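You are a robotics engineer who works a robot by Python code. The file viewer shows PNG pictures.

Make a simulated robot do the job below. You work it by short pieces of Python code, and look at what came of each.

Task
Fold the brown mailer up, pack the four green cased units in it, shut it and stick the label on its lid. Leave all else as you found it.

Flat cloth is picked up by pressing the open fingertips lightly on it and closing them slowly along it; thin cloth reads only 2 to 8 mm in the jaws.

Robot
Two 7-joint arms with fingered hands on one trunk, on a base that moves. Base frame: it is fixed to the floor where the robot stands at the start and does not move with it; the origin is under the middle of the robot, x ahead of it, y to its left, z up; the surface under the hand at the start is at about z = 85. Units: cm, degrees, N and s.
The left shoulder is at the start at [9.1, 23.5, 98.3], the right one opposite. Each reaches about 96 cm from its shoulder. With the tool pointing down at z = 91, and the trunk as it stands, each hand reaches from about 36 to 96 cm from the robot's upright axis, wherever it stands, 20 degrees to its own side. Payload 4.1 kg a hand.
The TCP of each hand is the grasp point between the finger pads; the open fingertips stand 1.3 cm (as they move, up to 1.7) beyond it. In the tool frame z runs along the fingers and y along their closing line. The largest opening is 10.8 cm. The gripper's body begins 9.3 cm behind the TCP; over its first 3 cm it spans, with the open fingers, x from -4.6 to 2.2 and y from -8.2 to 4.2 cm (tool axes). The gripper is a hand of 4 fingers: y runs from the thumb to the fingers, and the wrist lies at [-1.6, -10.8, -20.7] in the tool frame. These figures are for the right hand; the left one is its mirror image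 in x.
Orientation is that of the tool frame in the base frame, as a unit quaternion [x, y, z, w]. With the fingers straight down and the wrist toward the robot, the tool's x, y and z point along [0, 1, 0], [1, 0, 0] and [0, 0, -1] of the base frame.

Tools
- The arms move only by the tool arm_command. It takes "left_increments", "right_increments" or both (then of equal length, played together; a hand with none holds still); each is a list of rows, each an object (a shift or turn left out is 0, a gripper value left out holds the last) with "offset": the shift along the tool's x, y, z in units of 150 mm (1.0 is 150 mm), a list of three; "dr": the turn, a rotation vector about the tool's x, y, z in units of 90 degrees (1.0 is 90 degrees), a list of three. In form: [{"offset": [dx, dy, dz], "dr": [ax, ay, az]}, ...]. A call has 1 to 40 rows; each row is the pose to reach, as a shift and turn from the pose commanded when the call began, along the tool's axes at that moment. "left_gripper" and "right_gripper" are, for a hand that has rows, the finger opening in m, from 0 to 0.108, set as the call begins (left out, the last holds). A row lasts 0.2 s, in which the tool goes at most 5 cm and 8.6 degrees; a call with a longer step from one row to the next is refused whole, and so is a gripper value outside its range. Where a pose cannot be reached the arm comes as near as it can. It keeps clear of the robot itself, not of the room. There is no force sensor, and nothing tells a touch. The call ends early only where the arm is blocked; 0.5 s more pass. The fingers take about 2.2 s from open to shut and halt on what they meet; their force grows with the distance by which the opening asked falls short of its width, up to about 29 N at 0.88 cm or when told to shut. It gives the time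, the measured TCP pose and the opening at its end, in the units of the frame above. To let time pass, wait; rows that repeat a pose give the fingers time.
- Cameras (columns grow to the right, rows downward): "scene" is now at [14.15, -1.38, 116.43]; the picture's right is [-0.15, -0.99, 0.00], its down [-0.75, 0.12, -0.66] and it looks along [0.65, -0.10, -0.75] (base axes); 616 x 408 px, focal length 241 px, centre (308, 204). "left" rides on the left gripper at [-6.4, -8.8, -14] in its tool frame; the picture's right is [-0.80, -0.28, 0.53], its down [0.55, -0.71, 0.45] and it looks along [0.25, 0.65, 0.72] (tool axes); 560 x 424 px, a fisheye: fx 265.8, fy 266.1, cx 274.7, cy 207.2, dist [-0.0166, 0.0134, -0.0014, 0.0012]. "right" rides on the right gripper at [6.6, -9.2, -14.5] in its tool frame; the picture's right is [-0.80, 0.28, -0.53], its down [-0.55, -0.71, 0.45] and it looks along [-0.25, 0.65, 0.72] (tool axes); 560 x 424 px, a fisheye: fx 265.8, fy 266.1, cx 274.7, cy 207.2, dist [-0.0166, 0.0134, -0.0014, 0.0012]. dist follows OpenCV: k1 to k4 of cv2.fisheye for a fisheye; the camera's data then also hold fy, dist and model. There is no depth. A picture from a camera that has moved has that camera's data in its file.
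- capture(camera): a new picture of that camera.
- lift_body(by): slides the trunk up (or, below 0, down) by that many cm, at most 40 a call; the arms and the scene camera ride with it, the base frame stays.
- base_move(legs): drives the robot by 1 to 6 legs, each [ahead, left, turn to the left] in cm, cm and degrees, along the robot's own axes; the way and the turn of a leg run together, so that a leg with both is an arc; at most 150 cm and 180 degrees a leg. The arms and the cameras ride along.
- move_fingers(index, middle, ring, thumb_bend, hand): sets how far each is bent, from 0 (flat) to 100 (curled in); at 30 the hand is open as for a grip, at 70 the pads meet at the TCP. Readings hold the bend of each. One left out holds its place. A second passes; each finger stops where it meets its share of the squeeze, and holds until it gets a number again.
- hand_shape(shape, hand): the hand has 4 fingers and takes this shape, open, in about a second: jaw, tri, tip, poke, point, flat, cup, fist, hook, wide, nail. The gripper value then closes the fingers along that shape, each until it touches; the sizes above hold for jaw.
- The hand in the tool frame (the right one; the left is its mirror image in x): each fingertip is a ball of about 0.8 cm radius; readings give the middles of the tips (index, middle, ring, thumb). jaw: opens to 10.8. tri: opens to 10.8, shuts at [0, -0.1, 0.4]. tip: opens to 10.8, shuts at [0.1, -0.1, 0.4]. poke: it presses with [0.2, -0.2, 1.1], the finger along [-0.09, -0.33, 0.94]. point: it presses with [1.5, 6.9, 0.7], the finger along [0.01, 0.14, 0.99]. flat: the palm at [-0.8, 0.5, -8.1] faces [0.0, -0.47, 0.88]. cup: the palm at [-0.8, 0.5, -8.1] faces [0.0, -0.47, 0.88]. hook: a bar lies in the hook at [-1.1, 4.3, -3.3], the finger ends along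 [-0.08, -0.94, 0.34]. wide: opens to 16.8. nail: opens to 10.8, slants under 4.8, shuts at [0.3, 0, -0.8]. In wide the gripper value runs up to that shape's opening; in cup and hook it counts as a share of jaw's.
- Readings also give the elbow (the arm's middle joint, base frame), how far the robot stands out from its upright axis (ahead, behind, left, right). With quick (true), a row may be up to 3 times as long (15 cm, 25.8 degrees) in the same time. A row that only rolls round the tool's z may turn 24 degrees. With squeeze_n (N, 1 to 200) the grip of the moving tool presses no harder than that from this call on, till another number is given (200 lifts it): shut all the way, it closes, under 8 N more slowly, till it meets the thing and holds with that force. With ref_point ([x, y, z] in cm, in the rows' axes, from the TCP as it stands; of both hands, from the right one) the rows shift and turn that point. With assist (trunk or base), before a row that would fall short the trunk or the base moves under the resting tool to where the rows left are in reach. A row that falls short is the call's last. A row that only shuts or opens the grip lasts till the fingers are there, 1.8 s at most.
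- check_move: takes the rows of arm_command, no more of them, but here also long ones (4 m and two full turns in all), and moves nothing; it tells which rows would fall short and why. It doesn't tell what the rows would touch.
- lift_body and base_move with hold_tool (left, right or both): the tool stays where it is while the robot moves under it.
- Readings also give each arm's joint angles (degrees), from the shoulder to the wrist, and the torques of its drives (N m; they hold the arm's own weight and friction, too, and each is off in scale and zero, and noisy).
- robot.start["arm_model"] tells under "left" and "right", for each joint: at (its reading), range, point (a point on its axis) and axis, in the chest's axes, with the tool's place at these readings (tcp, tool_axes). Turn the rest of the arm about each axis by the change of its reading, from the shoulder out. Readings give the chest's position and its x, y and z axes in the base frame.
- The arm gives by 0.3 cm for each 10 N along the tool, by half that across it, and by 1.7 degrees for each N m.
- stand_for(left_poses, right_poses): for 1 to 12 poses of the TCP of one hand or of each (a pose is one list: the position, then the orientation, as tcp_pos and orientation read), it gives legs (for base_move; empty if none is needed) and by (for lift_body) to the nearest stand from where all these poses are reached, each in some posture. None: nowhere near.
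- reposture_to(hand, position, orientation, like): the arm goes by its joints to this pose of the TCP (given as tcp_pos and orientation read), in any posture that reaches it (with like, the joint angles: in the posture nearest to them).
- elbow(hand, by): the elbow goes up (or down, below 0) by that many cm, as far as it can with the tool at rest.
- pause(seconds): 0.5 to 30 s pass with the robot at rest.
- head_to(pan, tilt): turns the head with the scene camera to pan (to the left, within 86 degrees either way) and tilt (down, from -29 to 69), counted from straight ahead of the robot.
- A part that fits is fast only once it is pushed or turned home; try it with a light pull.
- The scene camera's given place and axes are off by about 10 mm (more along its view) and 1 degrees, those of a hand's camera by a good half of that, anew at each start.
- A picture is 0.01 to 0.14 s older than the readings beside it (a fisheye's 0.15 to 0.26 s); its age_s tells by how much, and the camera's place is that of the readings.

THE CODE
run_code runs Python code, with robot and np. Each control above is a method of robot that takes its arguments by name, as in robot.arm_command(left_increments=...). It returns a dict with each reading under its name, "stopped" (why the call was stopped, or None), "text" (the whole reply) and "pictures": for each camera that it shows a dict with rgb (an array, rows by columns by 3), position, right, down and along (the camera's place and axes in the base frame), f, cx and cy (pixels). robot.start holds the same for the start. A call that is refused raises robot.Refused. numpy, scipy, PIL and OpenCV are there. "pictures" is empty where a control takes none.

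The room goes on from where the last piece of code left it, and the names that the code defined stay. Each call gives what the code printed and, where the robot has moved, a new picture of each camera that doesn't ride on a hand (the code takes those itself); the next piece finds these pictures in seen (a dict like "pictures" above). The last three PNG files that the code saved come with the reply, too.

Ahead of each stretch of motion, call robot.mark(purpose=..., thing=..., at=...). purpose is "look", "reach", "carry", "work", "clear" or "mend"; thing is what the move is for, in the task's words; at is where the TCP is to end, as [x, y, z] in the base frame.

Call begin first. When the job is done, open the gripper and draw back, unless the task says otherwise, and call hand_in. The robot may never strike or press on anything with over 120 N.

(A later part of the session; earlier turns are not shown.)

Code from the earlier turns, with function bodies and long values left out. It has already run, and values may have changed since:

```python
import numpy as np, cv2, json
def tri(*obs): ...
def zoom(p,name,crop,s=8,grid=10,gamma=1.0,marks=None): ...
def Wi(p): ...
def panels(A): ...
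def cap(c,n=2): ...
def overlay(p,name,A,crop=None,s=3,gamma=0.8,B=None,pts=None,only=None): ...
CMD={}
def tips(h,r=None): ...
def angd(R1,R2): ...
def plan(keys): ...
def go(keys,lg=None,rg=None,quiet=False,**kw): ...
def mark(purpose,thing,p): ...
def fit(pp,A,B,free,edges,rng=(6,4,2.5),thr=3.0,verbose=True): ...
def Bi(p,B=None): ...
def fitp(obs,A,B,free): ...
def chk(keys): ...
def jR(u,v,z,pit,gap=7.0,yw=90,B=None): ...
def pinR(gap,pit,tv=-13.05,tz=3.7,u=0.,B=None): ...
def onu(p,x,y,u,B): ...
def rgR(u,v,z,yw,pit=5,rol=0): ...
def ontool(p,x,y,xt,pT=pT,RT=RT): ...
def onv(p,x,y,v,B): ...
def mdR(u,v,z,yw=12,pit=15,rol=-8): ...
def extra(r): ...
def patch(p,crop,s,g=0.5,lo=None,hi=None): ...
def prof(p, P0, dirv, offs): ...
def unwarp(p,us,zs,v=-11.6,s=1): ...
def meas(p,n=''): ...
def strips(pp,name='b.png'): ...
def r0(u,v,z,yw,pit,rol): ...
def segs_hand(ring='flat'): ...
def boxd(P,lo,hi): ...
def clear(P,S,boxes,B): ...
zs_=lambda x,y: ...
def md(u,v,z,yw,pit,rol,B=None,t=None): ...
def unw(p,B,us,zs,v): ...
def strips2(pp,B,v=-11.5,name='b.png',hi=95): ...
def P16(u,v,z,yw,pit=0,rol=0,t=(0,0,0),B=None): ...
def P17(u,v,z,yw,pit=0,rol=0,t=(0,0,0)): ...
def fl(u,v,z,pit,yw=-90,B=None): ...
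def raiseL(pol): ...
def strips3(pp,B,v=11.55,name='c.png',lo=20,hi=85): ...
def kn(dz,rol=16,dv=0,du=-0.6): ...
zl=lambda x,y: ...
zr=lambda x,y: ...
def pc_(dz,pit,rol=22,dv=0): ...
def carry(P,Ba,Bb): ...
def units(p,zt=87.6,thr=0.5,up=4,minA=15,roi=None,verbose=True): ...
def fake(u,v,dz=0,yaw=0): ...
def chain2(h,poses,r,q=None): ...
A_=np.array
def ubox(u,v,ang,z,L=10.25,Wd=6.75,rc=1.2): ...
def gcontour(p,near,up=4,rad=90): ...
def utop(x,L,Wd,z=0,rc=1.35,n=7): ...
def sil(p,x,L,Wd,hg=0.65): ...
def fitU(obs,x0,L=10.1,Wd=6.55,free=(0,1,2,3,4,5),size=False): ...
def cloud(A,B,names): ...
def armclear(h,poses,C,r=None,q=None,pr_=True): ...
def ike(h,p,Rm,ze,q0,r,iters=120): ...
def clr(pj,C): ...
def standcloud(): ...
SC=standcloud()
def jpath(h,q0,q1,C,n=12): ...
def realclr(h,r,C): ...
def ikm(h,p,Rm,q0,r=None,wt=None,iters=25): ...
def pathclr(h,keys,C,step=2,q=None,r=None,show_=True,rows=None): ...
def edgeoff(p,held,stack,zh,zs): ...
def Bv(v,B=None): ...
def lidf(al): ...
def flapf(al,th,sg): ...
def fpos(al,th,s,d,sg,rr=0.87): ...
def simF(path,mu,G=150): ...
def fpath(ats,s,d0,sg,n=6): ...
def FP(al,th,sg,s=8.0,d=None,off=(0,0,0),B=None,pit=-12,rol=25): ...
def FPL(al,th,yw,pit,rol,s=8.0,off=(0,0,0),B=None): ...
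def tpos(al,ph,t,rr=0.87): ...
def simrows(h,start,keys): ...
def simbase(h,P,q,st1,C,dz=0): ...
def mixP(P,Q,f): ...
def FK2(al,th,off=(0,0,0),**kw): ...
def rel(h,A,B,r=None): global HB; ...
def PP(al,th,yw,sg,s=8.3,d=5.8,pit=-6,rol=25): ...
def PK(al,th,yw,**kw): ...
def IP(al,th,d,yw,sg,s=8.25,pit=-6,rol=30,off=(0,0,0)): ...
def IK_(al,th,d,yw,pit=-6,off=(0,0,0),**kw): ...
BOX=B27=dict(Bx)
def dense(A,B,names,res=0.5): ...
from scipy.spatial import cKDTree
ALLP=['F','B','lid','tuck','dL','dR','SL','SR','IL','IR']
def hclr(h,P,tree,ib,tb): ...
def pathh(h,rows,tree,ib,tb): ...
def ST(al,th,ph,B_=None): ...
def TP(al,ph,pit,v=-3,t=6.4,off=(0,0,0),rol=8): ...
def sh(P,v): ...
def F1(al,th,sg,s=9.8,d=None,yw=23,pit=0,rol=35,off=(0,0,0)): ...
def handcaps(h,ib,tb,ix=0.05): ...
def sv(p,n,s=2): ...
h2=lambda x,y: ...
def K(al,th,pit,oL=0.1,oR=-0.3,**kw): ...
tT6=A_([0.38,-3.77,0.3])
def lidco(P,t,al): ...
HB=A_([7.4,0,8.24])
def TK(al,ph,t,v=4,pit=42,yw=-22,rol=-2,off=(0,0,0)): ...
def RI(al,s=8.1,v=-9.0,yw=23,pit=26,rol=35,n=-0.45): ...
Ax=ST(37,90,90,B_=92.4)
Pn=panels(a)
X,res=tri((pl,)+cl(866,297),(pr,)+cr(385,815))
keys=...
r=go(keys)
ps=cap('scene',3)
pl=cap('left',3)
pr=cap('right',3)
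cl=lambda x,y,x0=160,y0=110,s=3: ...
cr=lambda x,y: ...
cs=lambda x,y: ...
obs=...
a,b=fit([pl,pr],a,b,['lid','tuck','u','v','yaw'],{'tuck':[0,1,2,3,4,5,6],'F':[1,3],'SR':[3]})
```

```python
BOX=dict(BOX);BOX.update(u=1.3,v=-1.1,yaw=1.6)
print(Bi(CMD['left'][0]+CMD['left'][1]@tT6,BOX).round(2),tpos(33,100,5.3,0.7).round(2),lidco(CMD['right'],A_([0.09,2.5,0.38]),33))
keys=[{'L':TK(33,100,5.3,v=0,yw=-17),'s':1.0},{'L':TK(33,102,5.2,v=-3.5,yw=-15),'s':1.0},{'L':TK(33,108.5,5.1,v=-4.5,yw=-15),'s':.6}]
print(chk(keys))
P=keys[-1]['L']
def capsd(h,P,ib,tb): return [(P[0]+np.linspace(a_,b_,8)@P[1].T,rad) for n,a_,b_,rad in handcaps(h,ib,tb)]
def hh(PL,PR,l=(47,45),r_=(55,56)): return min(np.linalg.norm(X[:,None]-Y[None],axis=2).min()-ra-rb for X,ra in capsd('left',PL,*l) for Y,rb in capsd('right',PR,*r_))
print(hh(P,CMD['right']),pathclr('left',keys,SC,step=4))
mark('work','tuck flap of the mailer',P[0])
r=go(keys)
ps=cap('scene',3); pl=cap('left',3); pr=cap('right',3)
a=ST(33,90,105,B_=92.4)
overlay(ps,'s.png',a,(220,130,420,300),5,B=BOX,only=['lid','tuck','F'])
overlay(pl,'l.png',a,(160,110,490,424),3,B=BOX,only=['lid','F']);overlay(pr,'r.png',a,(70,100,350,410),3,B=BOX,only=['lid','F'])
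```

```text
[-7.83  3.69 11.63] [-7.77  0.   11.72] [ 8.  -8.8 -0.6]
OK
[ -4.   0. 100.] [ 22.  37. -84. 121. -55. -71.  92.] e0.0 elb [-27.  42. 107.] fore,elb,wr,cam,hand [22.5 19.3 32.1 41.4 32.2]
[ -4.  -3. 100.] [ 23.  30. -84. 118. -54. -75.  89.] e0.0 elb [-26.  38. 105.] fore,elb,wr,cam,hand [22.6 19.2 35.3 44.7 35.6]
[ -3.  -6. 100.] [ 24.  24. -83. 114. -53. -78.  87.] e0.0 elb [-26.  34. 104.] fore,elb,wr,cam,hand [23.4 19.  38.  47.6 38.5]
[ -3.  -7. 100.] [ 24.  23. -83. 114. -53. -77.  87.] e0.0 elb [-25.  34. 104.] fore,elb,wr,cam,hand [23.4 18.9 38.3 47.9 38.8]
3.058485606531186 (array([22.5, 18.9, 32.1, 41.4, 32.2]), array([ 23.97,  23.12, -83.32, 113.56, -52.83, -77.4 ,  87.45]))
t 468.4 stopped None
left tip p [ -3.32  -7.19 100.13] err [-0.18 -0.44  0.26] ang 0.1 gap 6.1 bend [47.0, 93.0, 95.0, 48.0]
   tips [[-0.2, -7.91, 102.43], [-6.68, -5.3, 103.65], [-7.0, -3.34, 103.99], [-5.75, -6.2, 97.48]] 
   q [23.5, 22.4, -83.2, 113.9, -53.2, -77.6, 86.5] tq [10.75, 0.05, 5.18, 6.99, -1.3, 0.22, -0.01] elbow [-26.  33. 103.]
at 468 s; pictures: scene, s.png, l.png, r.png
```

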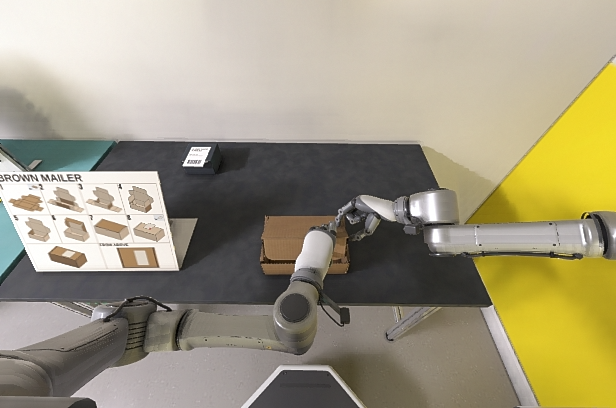

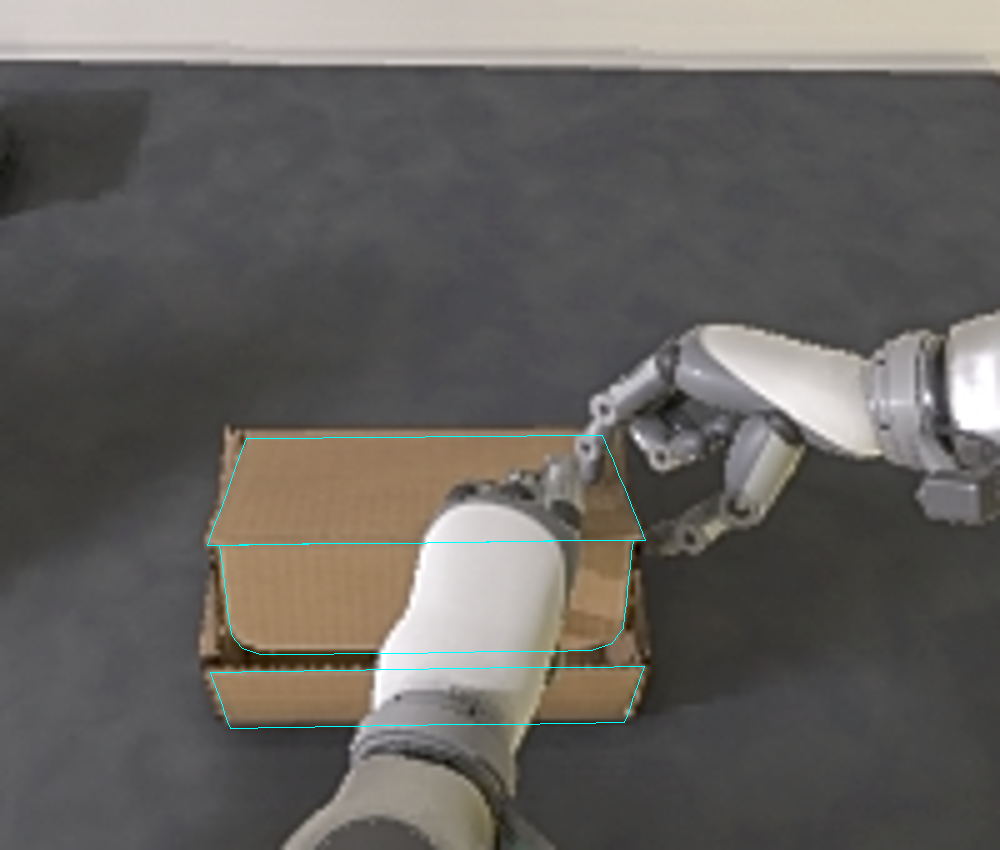

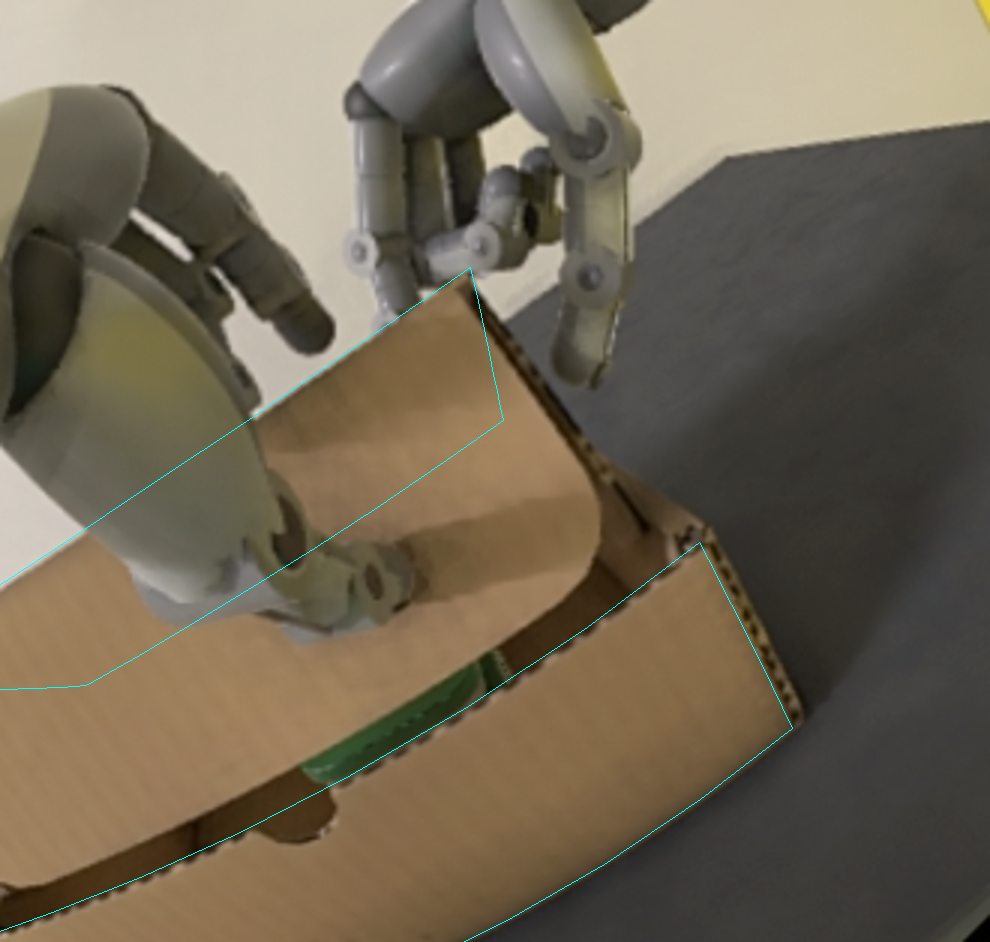

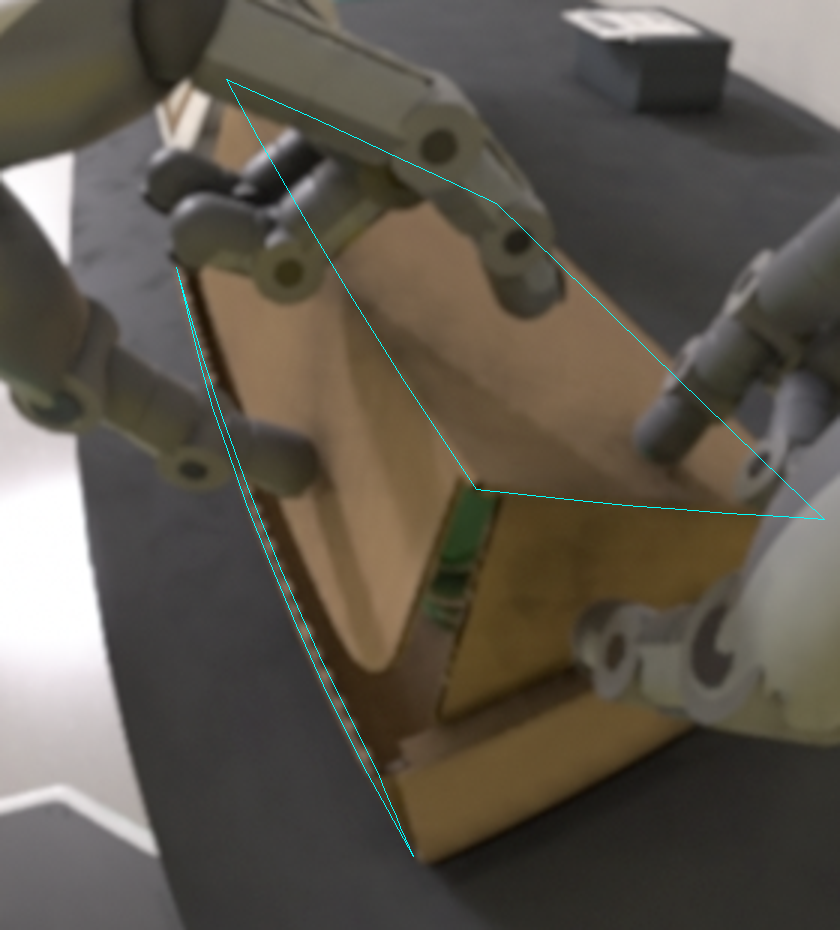

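```python
def RI(al,s=8.0,v=-8.8,yw=41,pit=13,rol=29,n=-0.6):
    es,nn=lidf(al);return P16(*(HB+s*es+n*nn+[0,v,0]),yw,pit,rol,t=A_([0.09,2.5,0.38]),B=BOX)
print(RI(33)[0]-CMD['right'][0],angd(RI(33)[1],CMD['right'][1]))
keys=[{'L':TK(29,108.5,4.8,v=-4.5,yw=-15),'R':RI(29,pit=10),'s':.6},{'L':TK(25,107,4.4,v=-4.5,yw=-15,pit=40),'R':RI(25,pit=8),'s':.6},{'L':TK(21,102,3.8,v=-4.5,yw=-15,pit=38),'R':RI(21,pit=6,yw=42),'s':.6}]
print(chk(keys),hh(keys[-1]['L'],keys[-1]['R']))
tr=cKDTree(dense(ST(21,90,102,B_=92.4),BOX,ALLP));print(hclr('left',keys[-1]['L'],tr,47,47),hclr('right',keys[-1]['R'],tr,55,56))
mark('work','lid and tuck flap of the mailer',keys[-1]['R'][0])
r=go(keys)
ps=cap('scene',3); pl=cap('left',3); pr=cap('right',3)
a=ST(21,90,101,B_=92.4)
overlay(ps,'s.png',a,(220,130,420,300),5,B=BOX,only=['lid','F'])
overlay(pl,'l.png',a,(160,110,490,424),3,B=BOX,only=['lid','F']);overlay(pr,'r.png',a,(70,100,350,410),3,B=BOX,only=['lid','F'])
```

```text
[ 0.04 -0.03 -0.04] 0.43295995413225186
OK 2.5967582056348237
{'itip': np.float64(1.6), 'ishaft': np.float64(2.7), 'ttip': np.float64(-0.0), 'tshaft': np.float64(1.5), 'curl': np.float64(1.4), 'palm': np.float64(6.0), 'wrist': np.float64(8.6), 'cam': np.float64(14.2)} {'itip': np.float64(-0.2), 'ishaft': np.float64(1.4), 'ttip': np.float64(0.5), 'tshaft': np.float64(1.8), 'curl': np.float64(3.2), 'palm': np.float64(7.7), 'wrist': np.float64(10.0), 'cam': np.float64(12.8)}
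t 470.5 stopped None
left tip p [-3.71 -7.04 98.3 ] err [-0.   -0.23  0.26] ang 0.3 gap 5.96 bend [47.0, 93.0, 95.0, 49.0]
   tips [[-0.45, -7.79, 100.39], [-6.83, -5.19, 102.05], [-7.13, -3.24, 102.43], [-6.21, -6.17, 95.83]] 
   q [22.8, 22.4, -83.4, 113.9, -50.3, -78.0, 85.9] tq [9.63, -0.44, 4.52, 7.58, -1.46, -0.14, -0.03] elbow [-26.  33. 103.]
right tip p [  0.13 -12.21  97.26] err [ 0.08 -0.39  0.02] ang 0.2 gap 3.57 bend [56.0, 93.0, 95.0, 56.0]
   tips [[1.97, -10.28, 97.2], [1.76, -15.14, 101.23], [2.94, -16.83, 101.07], [-1.75, -14.09, 96.64]] 
   q [60.7, 64.1, -102.0, 117.1, 29.0, -4.1, 70.2] tq [14.67, 8.45, 6.23, 2.21, -0.52, 0.34, -0.14] elbow [-16. -54. 131.]
at 471 s; pictures: scene, s.png, l.png, r.png
```

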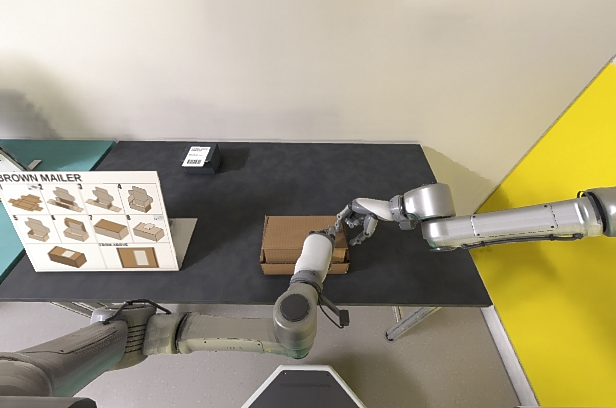

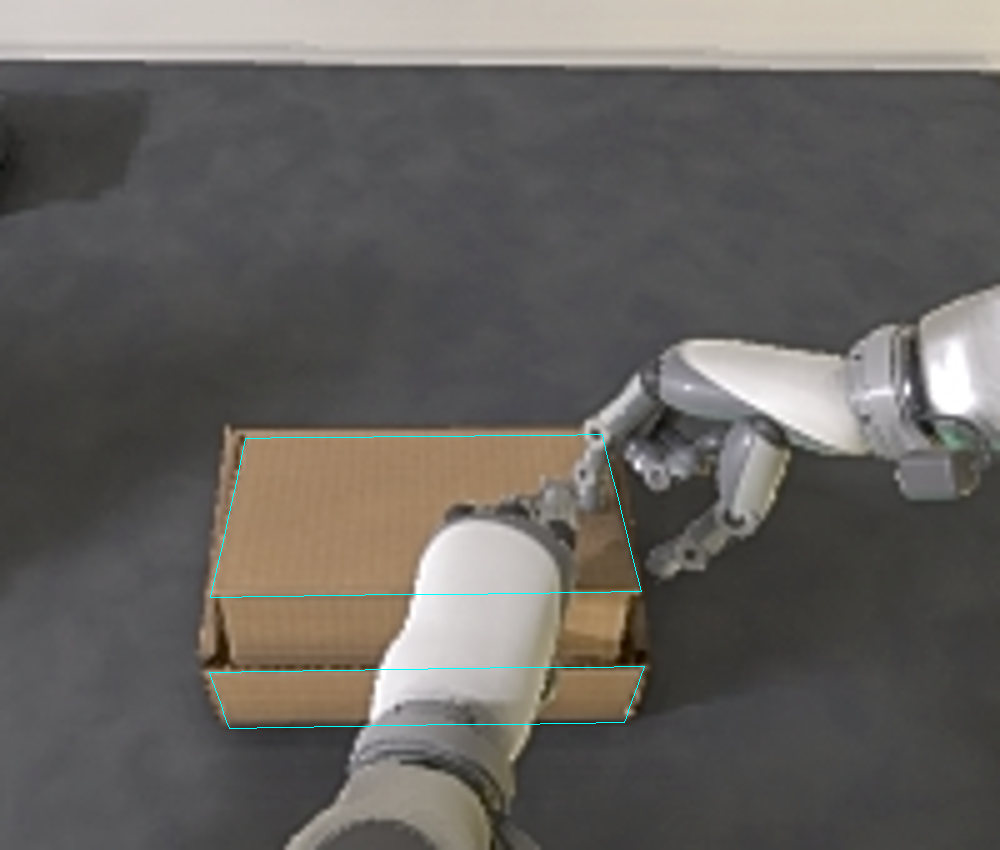

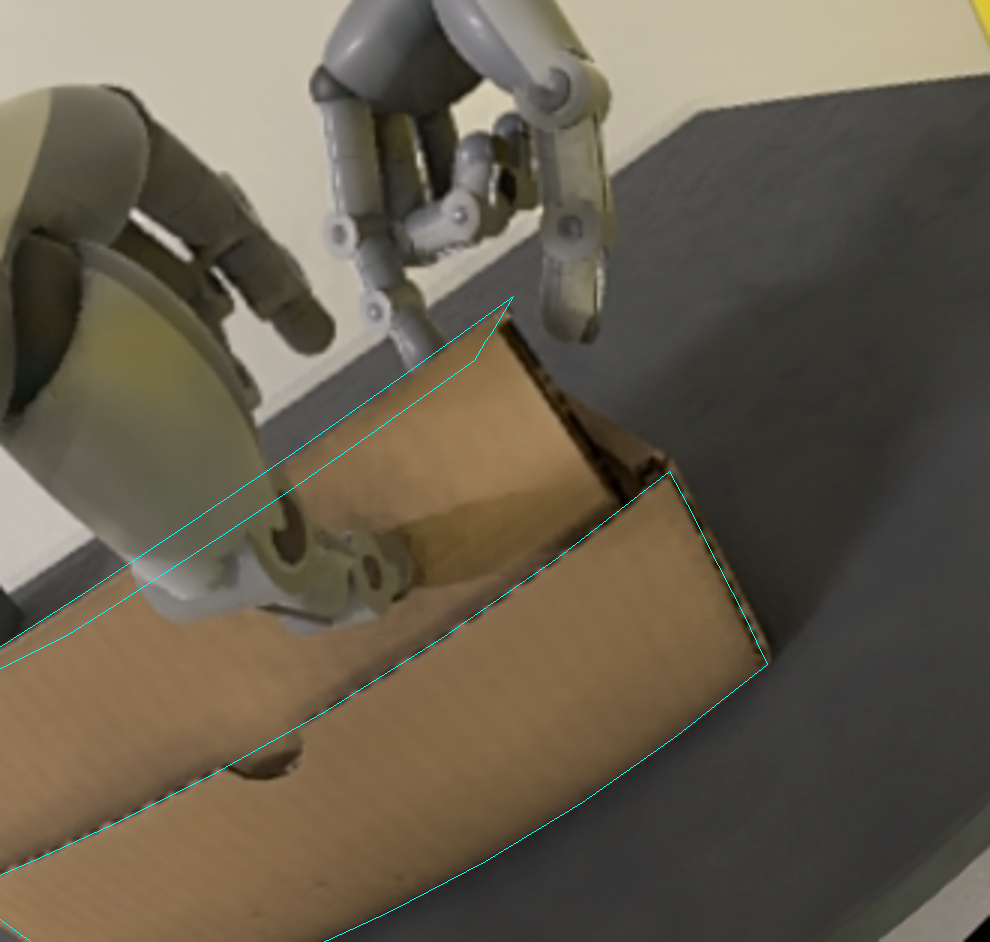

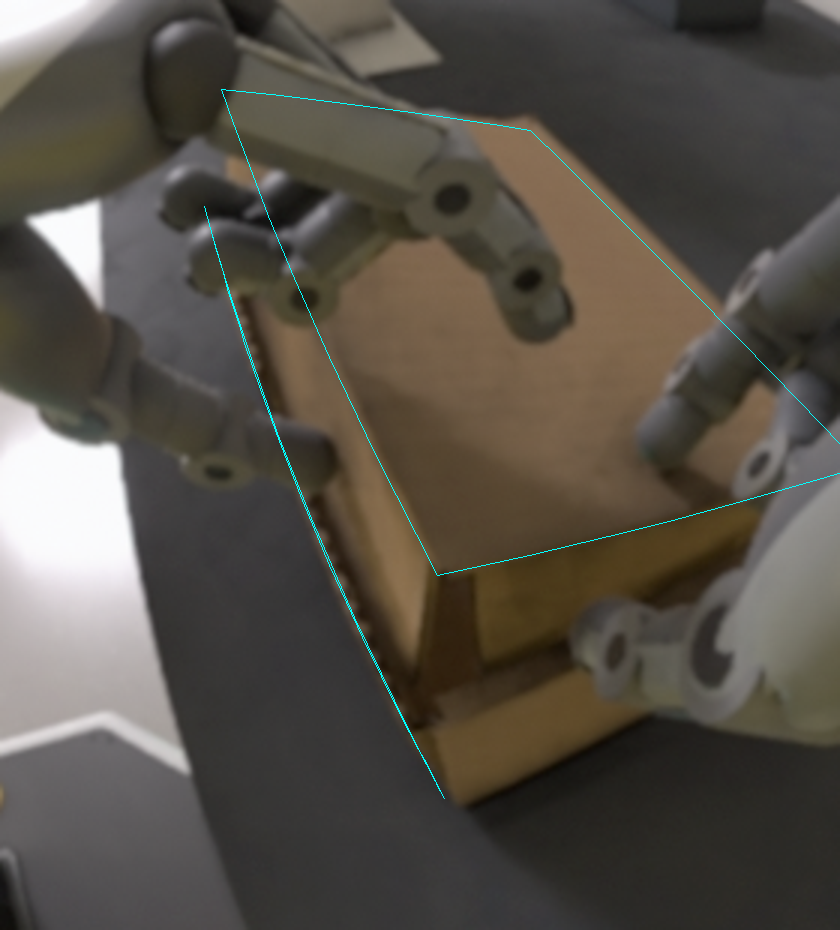

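```python
def LI(al,s=12.3,v=2.5,yw=-18,pit=22,rol=-4,n=-0.6):
    es,nn=lidf(al);return P16(*(HB+s*es+n*nn+[0,v,0]),yw,pit,rol,t=A_([0.05,3.9,0.43]),B=BOX)
L0=CMD['left']
keys=[{'L':sh(mixP(L0,LI(20,n=-1.5),0.35),[-0.6,0,0.4]),'R':RI(20,pit=6,yw=42),'s':1.5},{'L':LI(17,n=-1.2),'R':RI(17,pit=4,yw=43),'s':2},{'L':LI(11),'R':RI(11,pit=1,yw=43,rol=27),'s':.8},{'L':LI(4),'R':RI(4,pit=-3,yw=44,rol=25),'s':.7}]
print(chk(keys))
rw=plan(keys)
for i,(PL,PR) in enumerate(zip(rw['left'],rw['right'])):
    T=Bi(PR[0]+PR[1]@A_([0.09,2.5,0.38]),BOX)-HB;al=np.degrees(np.arctan2(T[2],-T[0]))-4.3
    tr=cKDTree(dense(ST(al,90,90+al*.5,B_=92.4),BOX,ALLP));cL=hclr('left',PL,tr,47,47);cR=hclr('right',PR,tr,55,56)
    print(round(al,1),{k:float(v) for k,v in cL.items() if v<1.5},{k:float(v) for k,v in cR.items() if v<1.2})
```

```text
OK
20.7 {'ttip': 0.4} {'itip': -0.2, 'ttip': 0.5}
20.3 {'ttip': 0.9} {'itip': -0.2, 'ttip': 0.5}
20.0 {} {'itip': -0.2, 'ttip': 0.5}
19.2 {'itip': 1.3} {'itip': -0.2, 'ttip': 0.5}
18.5 {'itip': 0.9} {'itip': -0.2, 'ttip': 0.5}
17.7 {'itip': 0.6} {'itip': -0.2, 'ttip': 0.5}
17.0 {'itip': 0.3} {'itip': -0.2, 'ttip': 0.6}
15.0 {'itip': 0.1} {'itip': -0.2, 'ttip': 0.5}
13.0 {'itip': -0.1, 'ishaft': 1.4} {'itip': -0.2, 'ttip': 0.6}
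11.0 {'itip': -0.3, 'ishaft': 1.2} {'itip': -0.2, 'ttip': 0.6}
8.7 {'itip': -0.3, 'ishaft': 1.2} {'itip': -0.2, 'ttip': 0.6}
6.3 {'itip': -0.3, 'ishaft': 1.2} {'itip': -0.3, 'ishaft': 1.1, 'ttip': 0.6}
4.0 {'itip': -0.3, 'ishaft': 1.2} {'itip': -0.3, 'ishaft': 1.1, 'ttip': 0.5}
at 471 s; pictures: scene
```

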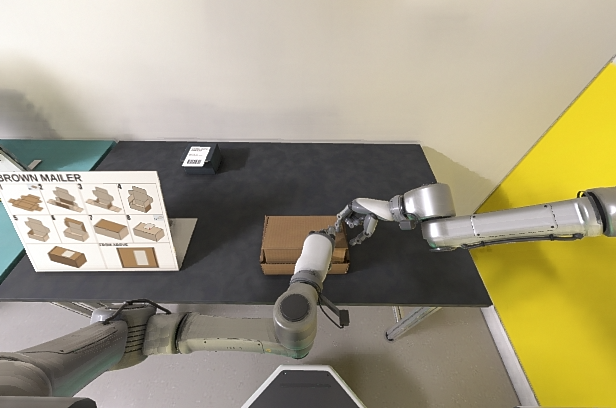

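```python
keys+=[{'L':LI(0),'R':RI(0.5,pit=-5,yw=44,rol=24),'s':.5}]
print(chk(keys))
mark('work','lid of the mailer',keys[-1]['L'][0])
r=go(keys)
ps=cap('scene',3); pl=cap('left',3); pr=cap('right',3)
a=ST(0,90,90,B_=92.4)
zoom(ps,'s.png',(240,180,390,295),7)
overlay(pl,'l.png',None,(160,110,490,424),3,B=BOX,only=['lid','F']);overlay(pr,'r.png',None,(70,100,350,410),3,B=BOX,only=['lid','F'])
for h,i in(('left',0),('right',0)): print(h,i,Bi(tips(h,r)[i],BOX).round(2),r[h+'_fingertips'][0])
```

```text
OK
t 474.2 stopped None
left tip p [-7.28  2.09 93.35] err [ 0.02 -0.22  0.02] ang 0.2 gap 6.19 bend [47.0, 93.0, 95.0, 47.0]
   tips [[-3.63, 1.04, 94.42], [-9.12, 3.89, 97.89], [-9.16, 5.84, 98.42], [-10.47, 3.39, 91.57]] 
   q [18.5, 37.9, -81.8, 125.2, -35.1, -71.3, 83.9] tq [8.14, 3.69, 4.36, 8.01, -1.38, 0.13, -0.01] elbow [-29.  43. 107.]
right tip p [ -0.72 -12.2   94.93] err [-0.12 -0.36 -0.06] ang 0.3 gap 3.54 bend [57.0, 93.0, 95.0, 57.0]
   tips [[0.91, -10.28, 94.34], [1.31, -14.24, 99.26], [2.54, -15.89, 99.35], [-2.56, -14.21, 94.83]] 
   q [74.5, 58.1, -117.2, 116.1, 30.3, -9.1, 77.0] tq [17.91, 6.59, 6.02, 0.26, -0.38, 0.17, -0.21] elbow [-11. -50. 136.]
left 0 [-4.87  2.28  8.87] [0.05, 3.92, 0.43]
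right 0 [-0.65 -9.17  8.79] [0.01, 2.55, 0.42]
at 474 s; pictures: scene, s.png, l.png, r.png
```

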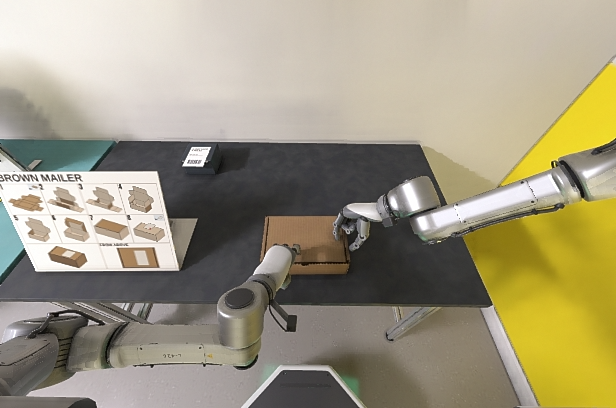

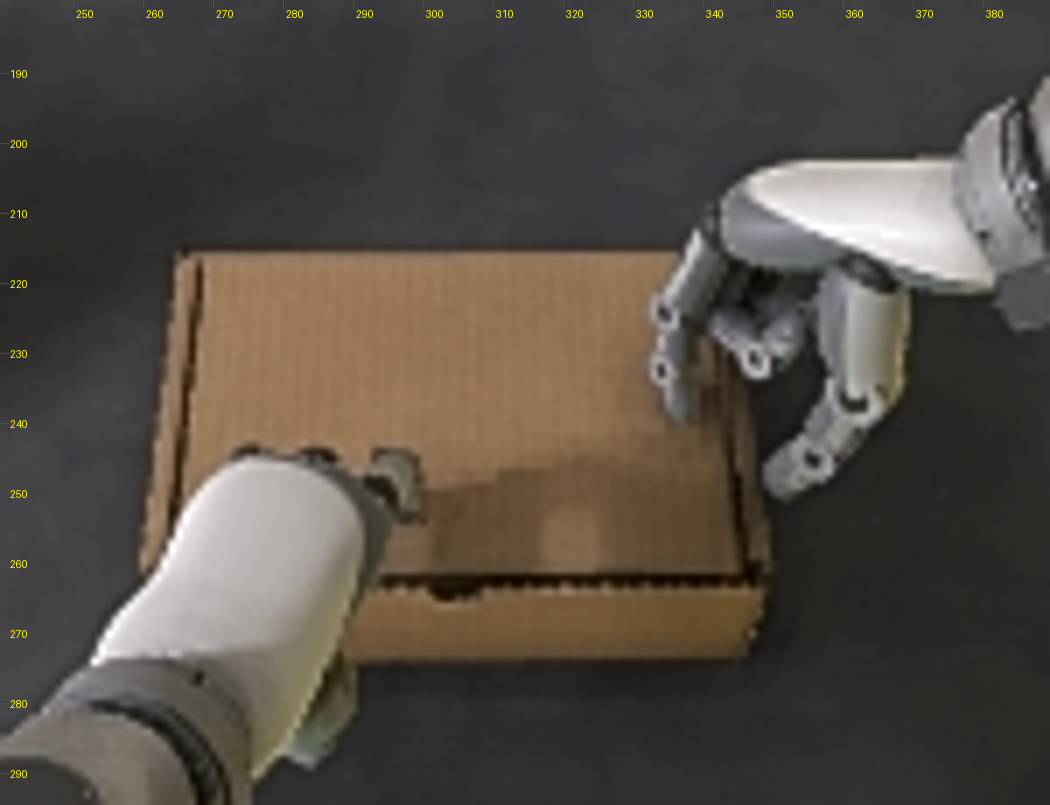

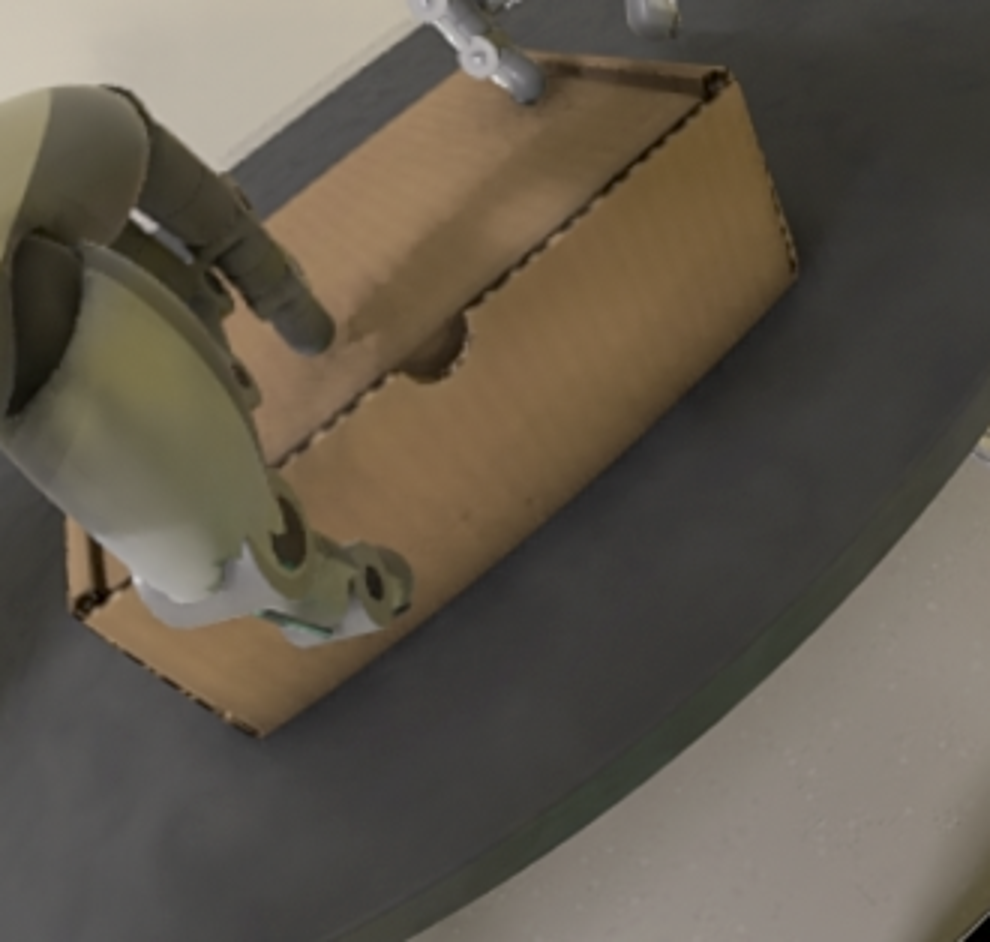

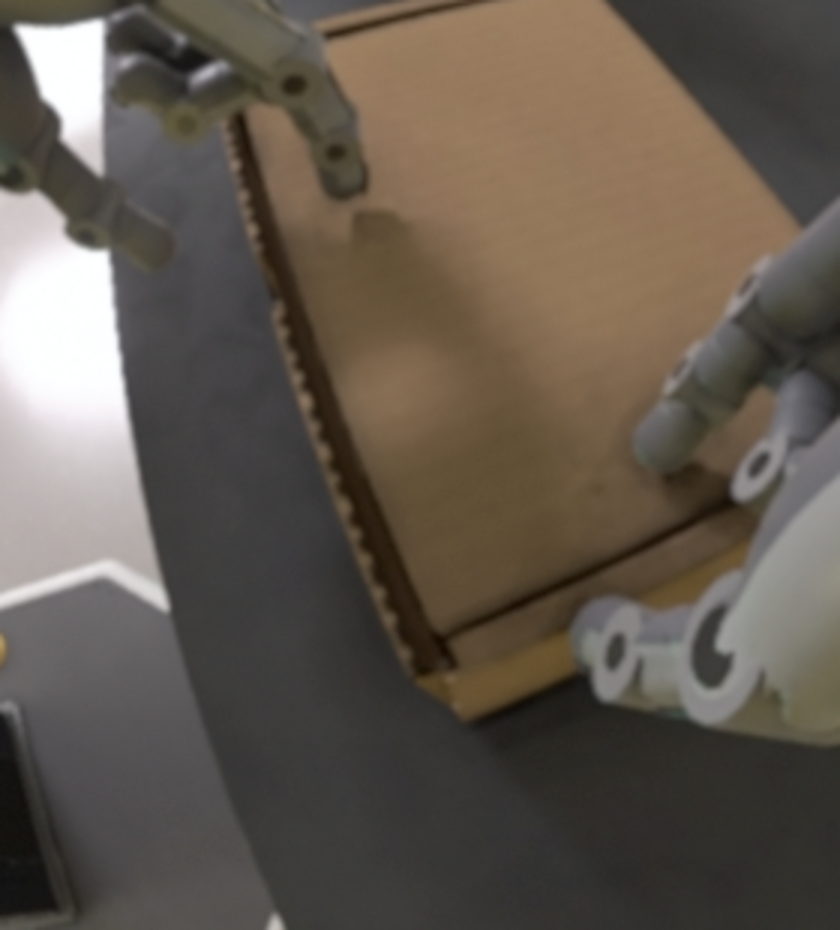

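```python
keys=[{'L':sh(CMD['left'],[-0.2,0.2,1.2]),'R':sh(CMD['right'],[0,-0.3,1.2]),'s':.7},{'L':sh(CMD['left'],[-0.8,1,3]),'R':sh(CMD['right'],[0,-1,3.2]),'s':1.2}]
print(chk(keys))
mark('clear','lid of the mailer',keys[-1]['R'][0])
r=go(keys)
ps=cap('scene',3); pl=cap('left',3); pr=cap('right',3)
zoom(ps,'s.png',(240,180,390,295),7)
sv(pl,'l.png');sv(pr,'r.png')
print(r['text'][-900:])
```

```text
OK
t 476.1 stopped None
left tip p [-8.26  3.12 96.26] err [-0.13 -0.17 -0.07] ang 0.2 gap 6.19 bend [47.0, 93.0, 95.0, 47.0]
   tips [[-4.61, 2.08, 97.33], [-10.09, 4.93, 100.8], [-10.14, 6.87, 101.33], [-11.44, 4.43, 94.48]] 
   q [18.8, 39.5, -81.8, 131.3, -33.9, -75.2, 81.4] tq [8.16, 3.75, 4.72, 7.3, -1.46, 0.22, 0.0] elbow [-29.  44. 107.]
right tip p [ -0.65 -13.01  98.24] err [-0.07 -0.17  0.05] ang 0.3 gap 3.65 bend [56.0, 93.0, 95.0, 57.0]
   tips [[1.09, -10.99, 97.61], [1.39, -15.03, 102.58], [2.62, -16.68, 102.66], [-2.49, -15.02, 98.15]] 
   q [80.4, 60.7, -120.7, 119.5, 33.0, -7.9, 76.9] tq [19.04, 6.28, 8.26, 0.78, -0.63, 0.56, -0.12] elbow [-12. -50. 139.]
 7.3, -1.46, 0.22, 0.0]
left_elbow: [16.77, 43.53, 107.11]
right_tcp_pos: [37.19, -16.66, 98.24]
right_orientation: [0.44, 0.873, 0.052, -0.203]
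right_finger_gap: 3.65
right_shape: tip
right_bend: [56.0, 93.0, 95.0, 57.0]
right_fingertips: [[0.0, 2.7, 0.43], [-0.89, -0.4, -5.11], [-2.73, -0.72, -5.98], [-0.22, -2.71, 0.26]]
right_joint angles: [80.4, 60.7, -120.7, 119.5, 33.0, -7.9, 76.9]
right_joint torques: [19.04, 6.28, 8.26, 0.78, -0.63, 0.56, -0.12]
right_elbow: [20.93, -51.9, 138.94]
left joints allow a turn about the tool's z of: [210.0, -90.0]
right joints allow a turn about the tool's z of: [140.0, -360.0]
trunk travel left (down, up): [-87.2, 6.8]
robot x, y, heading: [-9.67, 1.66, -8.5]
stands out: [57.8, 28.9, 51.8, 57.0]
chest position: [-9.29, 1.67, 136.47]
chest axes: [[0.9893, -0.1462, -0.0032], [0.1462, 0.9893, 0.0003], [0.0032, -0.0007, 1.0]]
head pan, tilt: [0.1, 50.1]
at 476 s; pictures: scene, s.png, l.png, r.png
```

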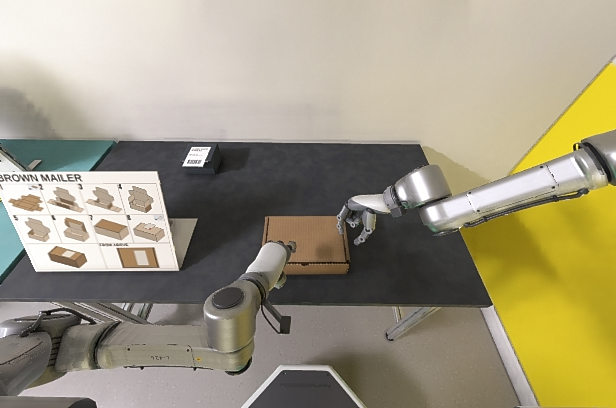

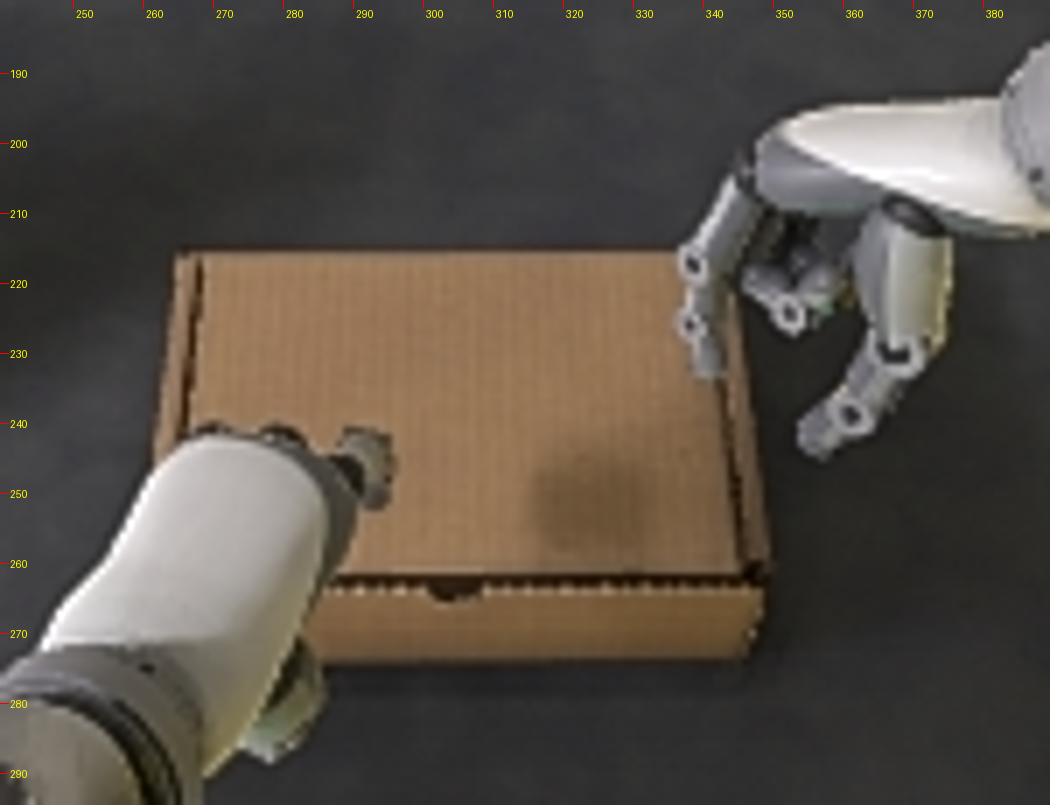

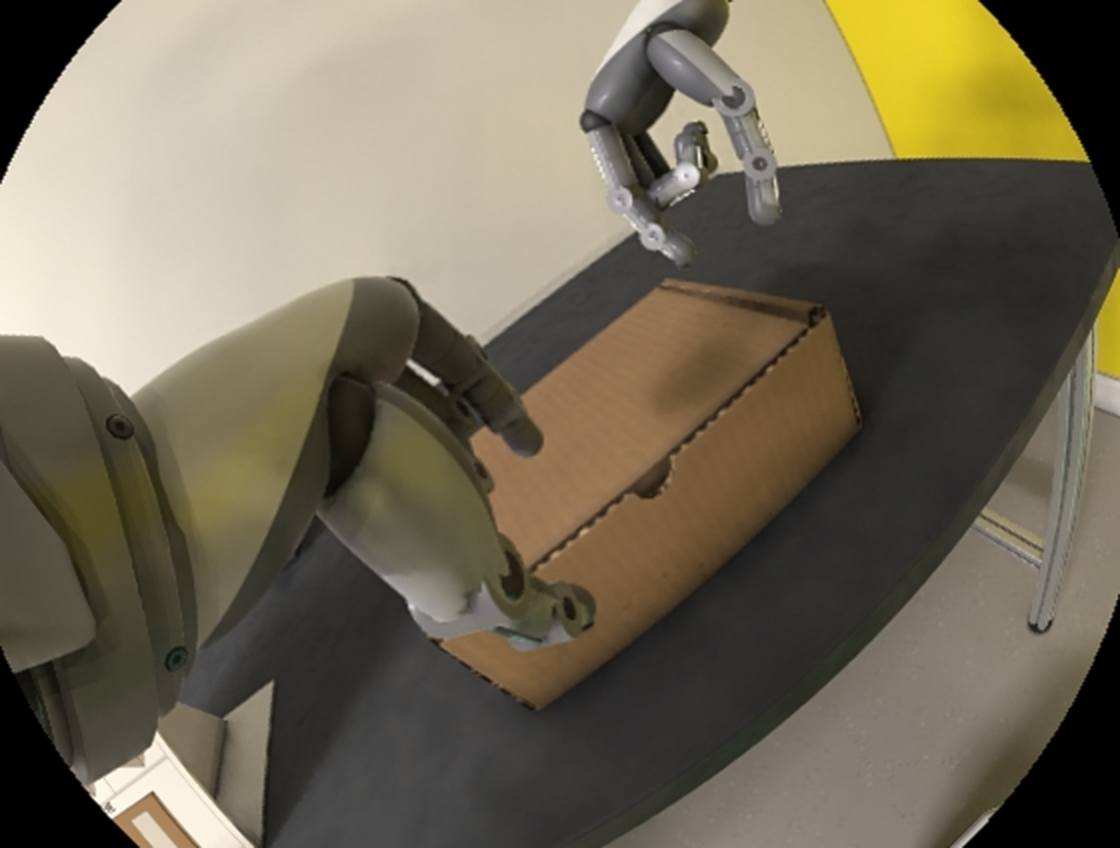

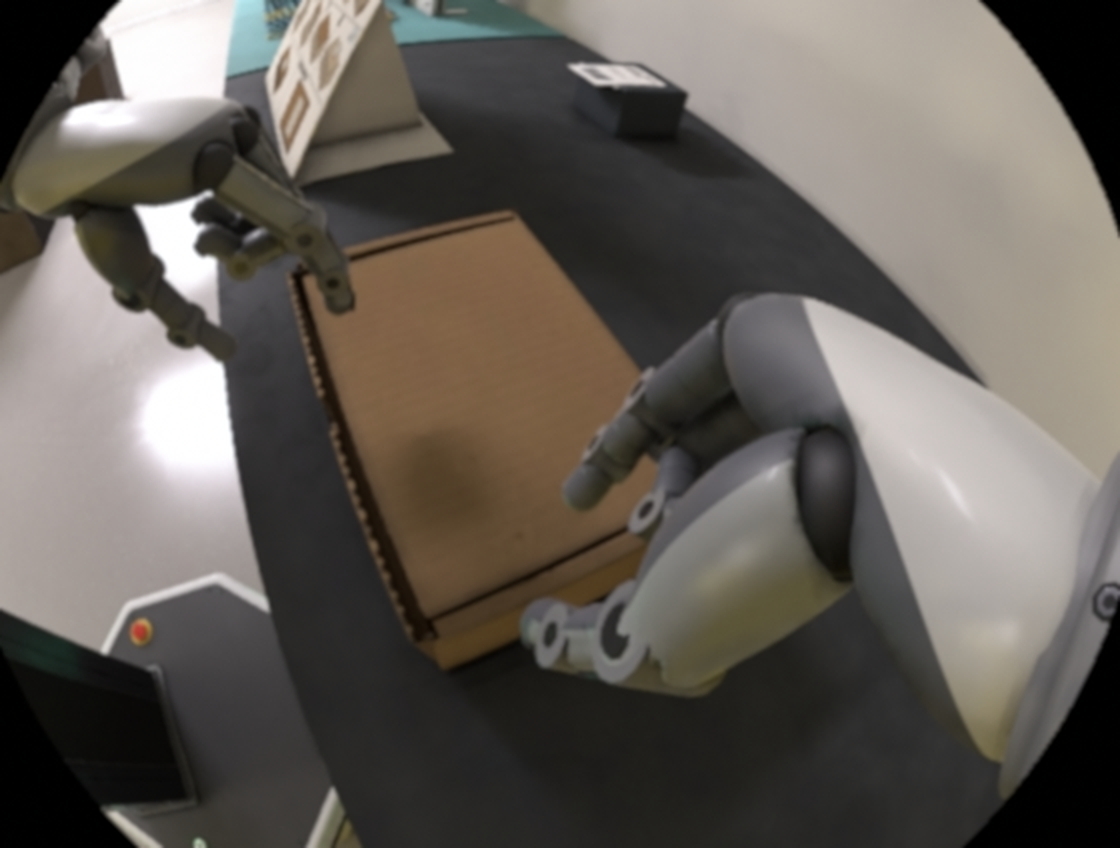

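```python
ps=cap('scene',10)
zoom(ps,'s.png',(0,165,200,280),6)
zoom(ps,'l.png',(170,132,235,182),16)
zoom(pr,'r.png',(270,15,360,85),12)
print(SC.min(0),SC.max(0),len(SC))
```

```text
[-5.4 36.4 85.5] [  9.6  80.  111.9] 660
at 476 s; pictures: s.png, l.png, r.png
```

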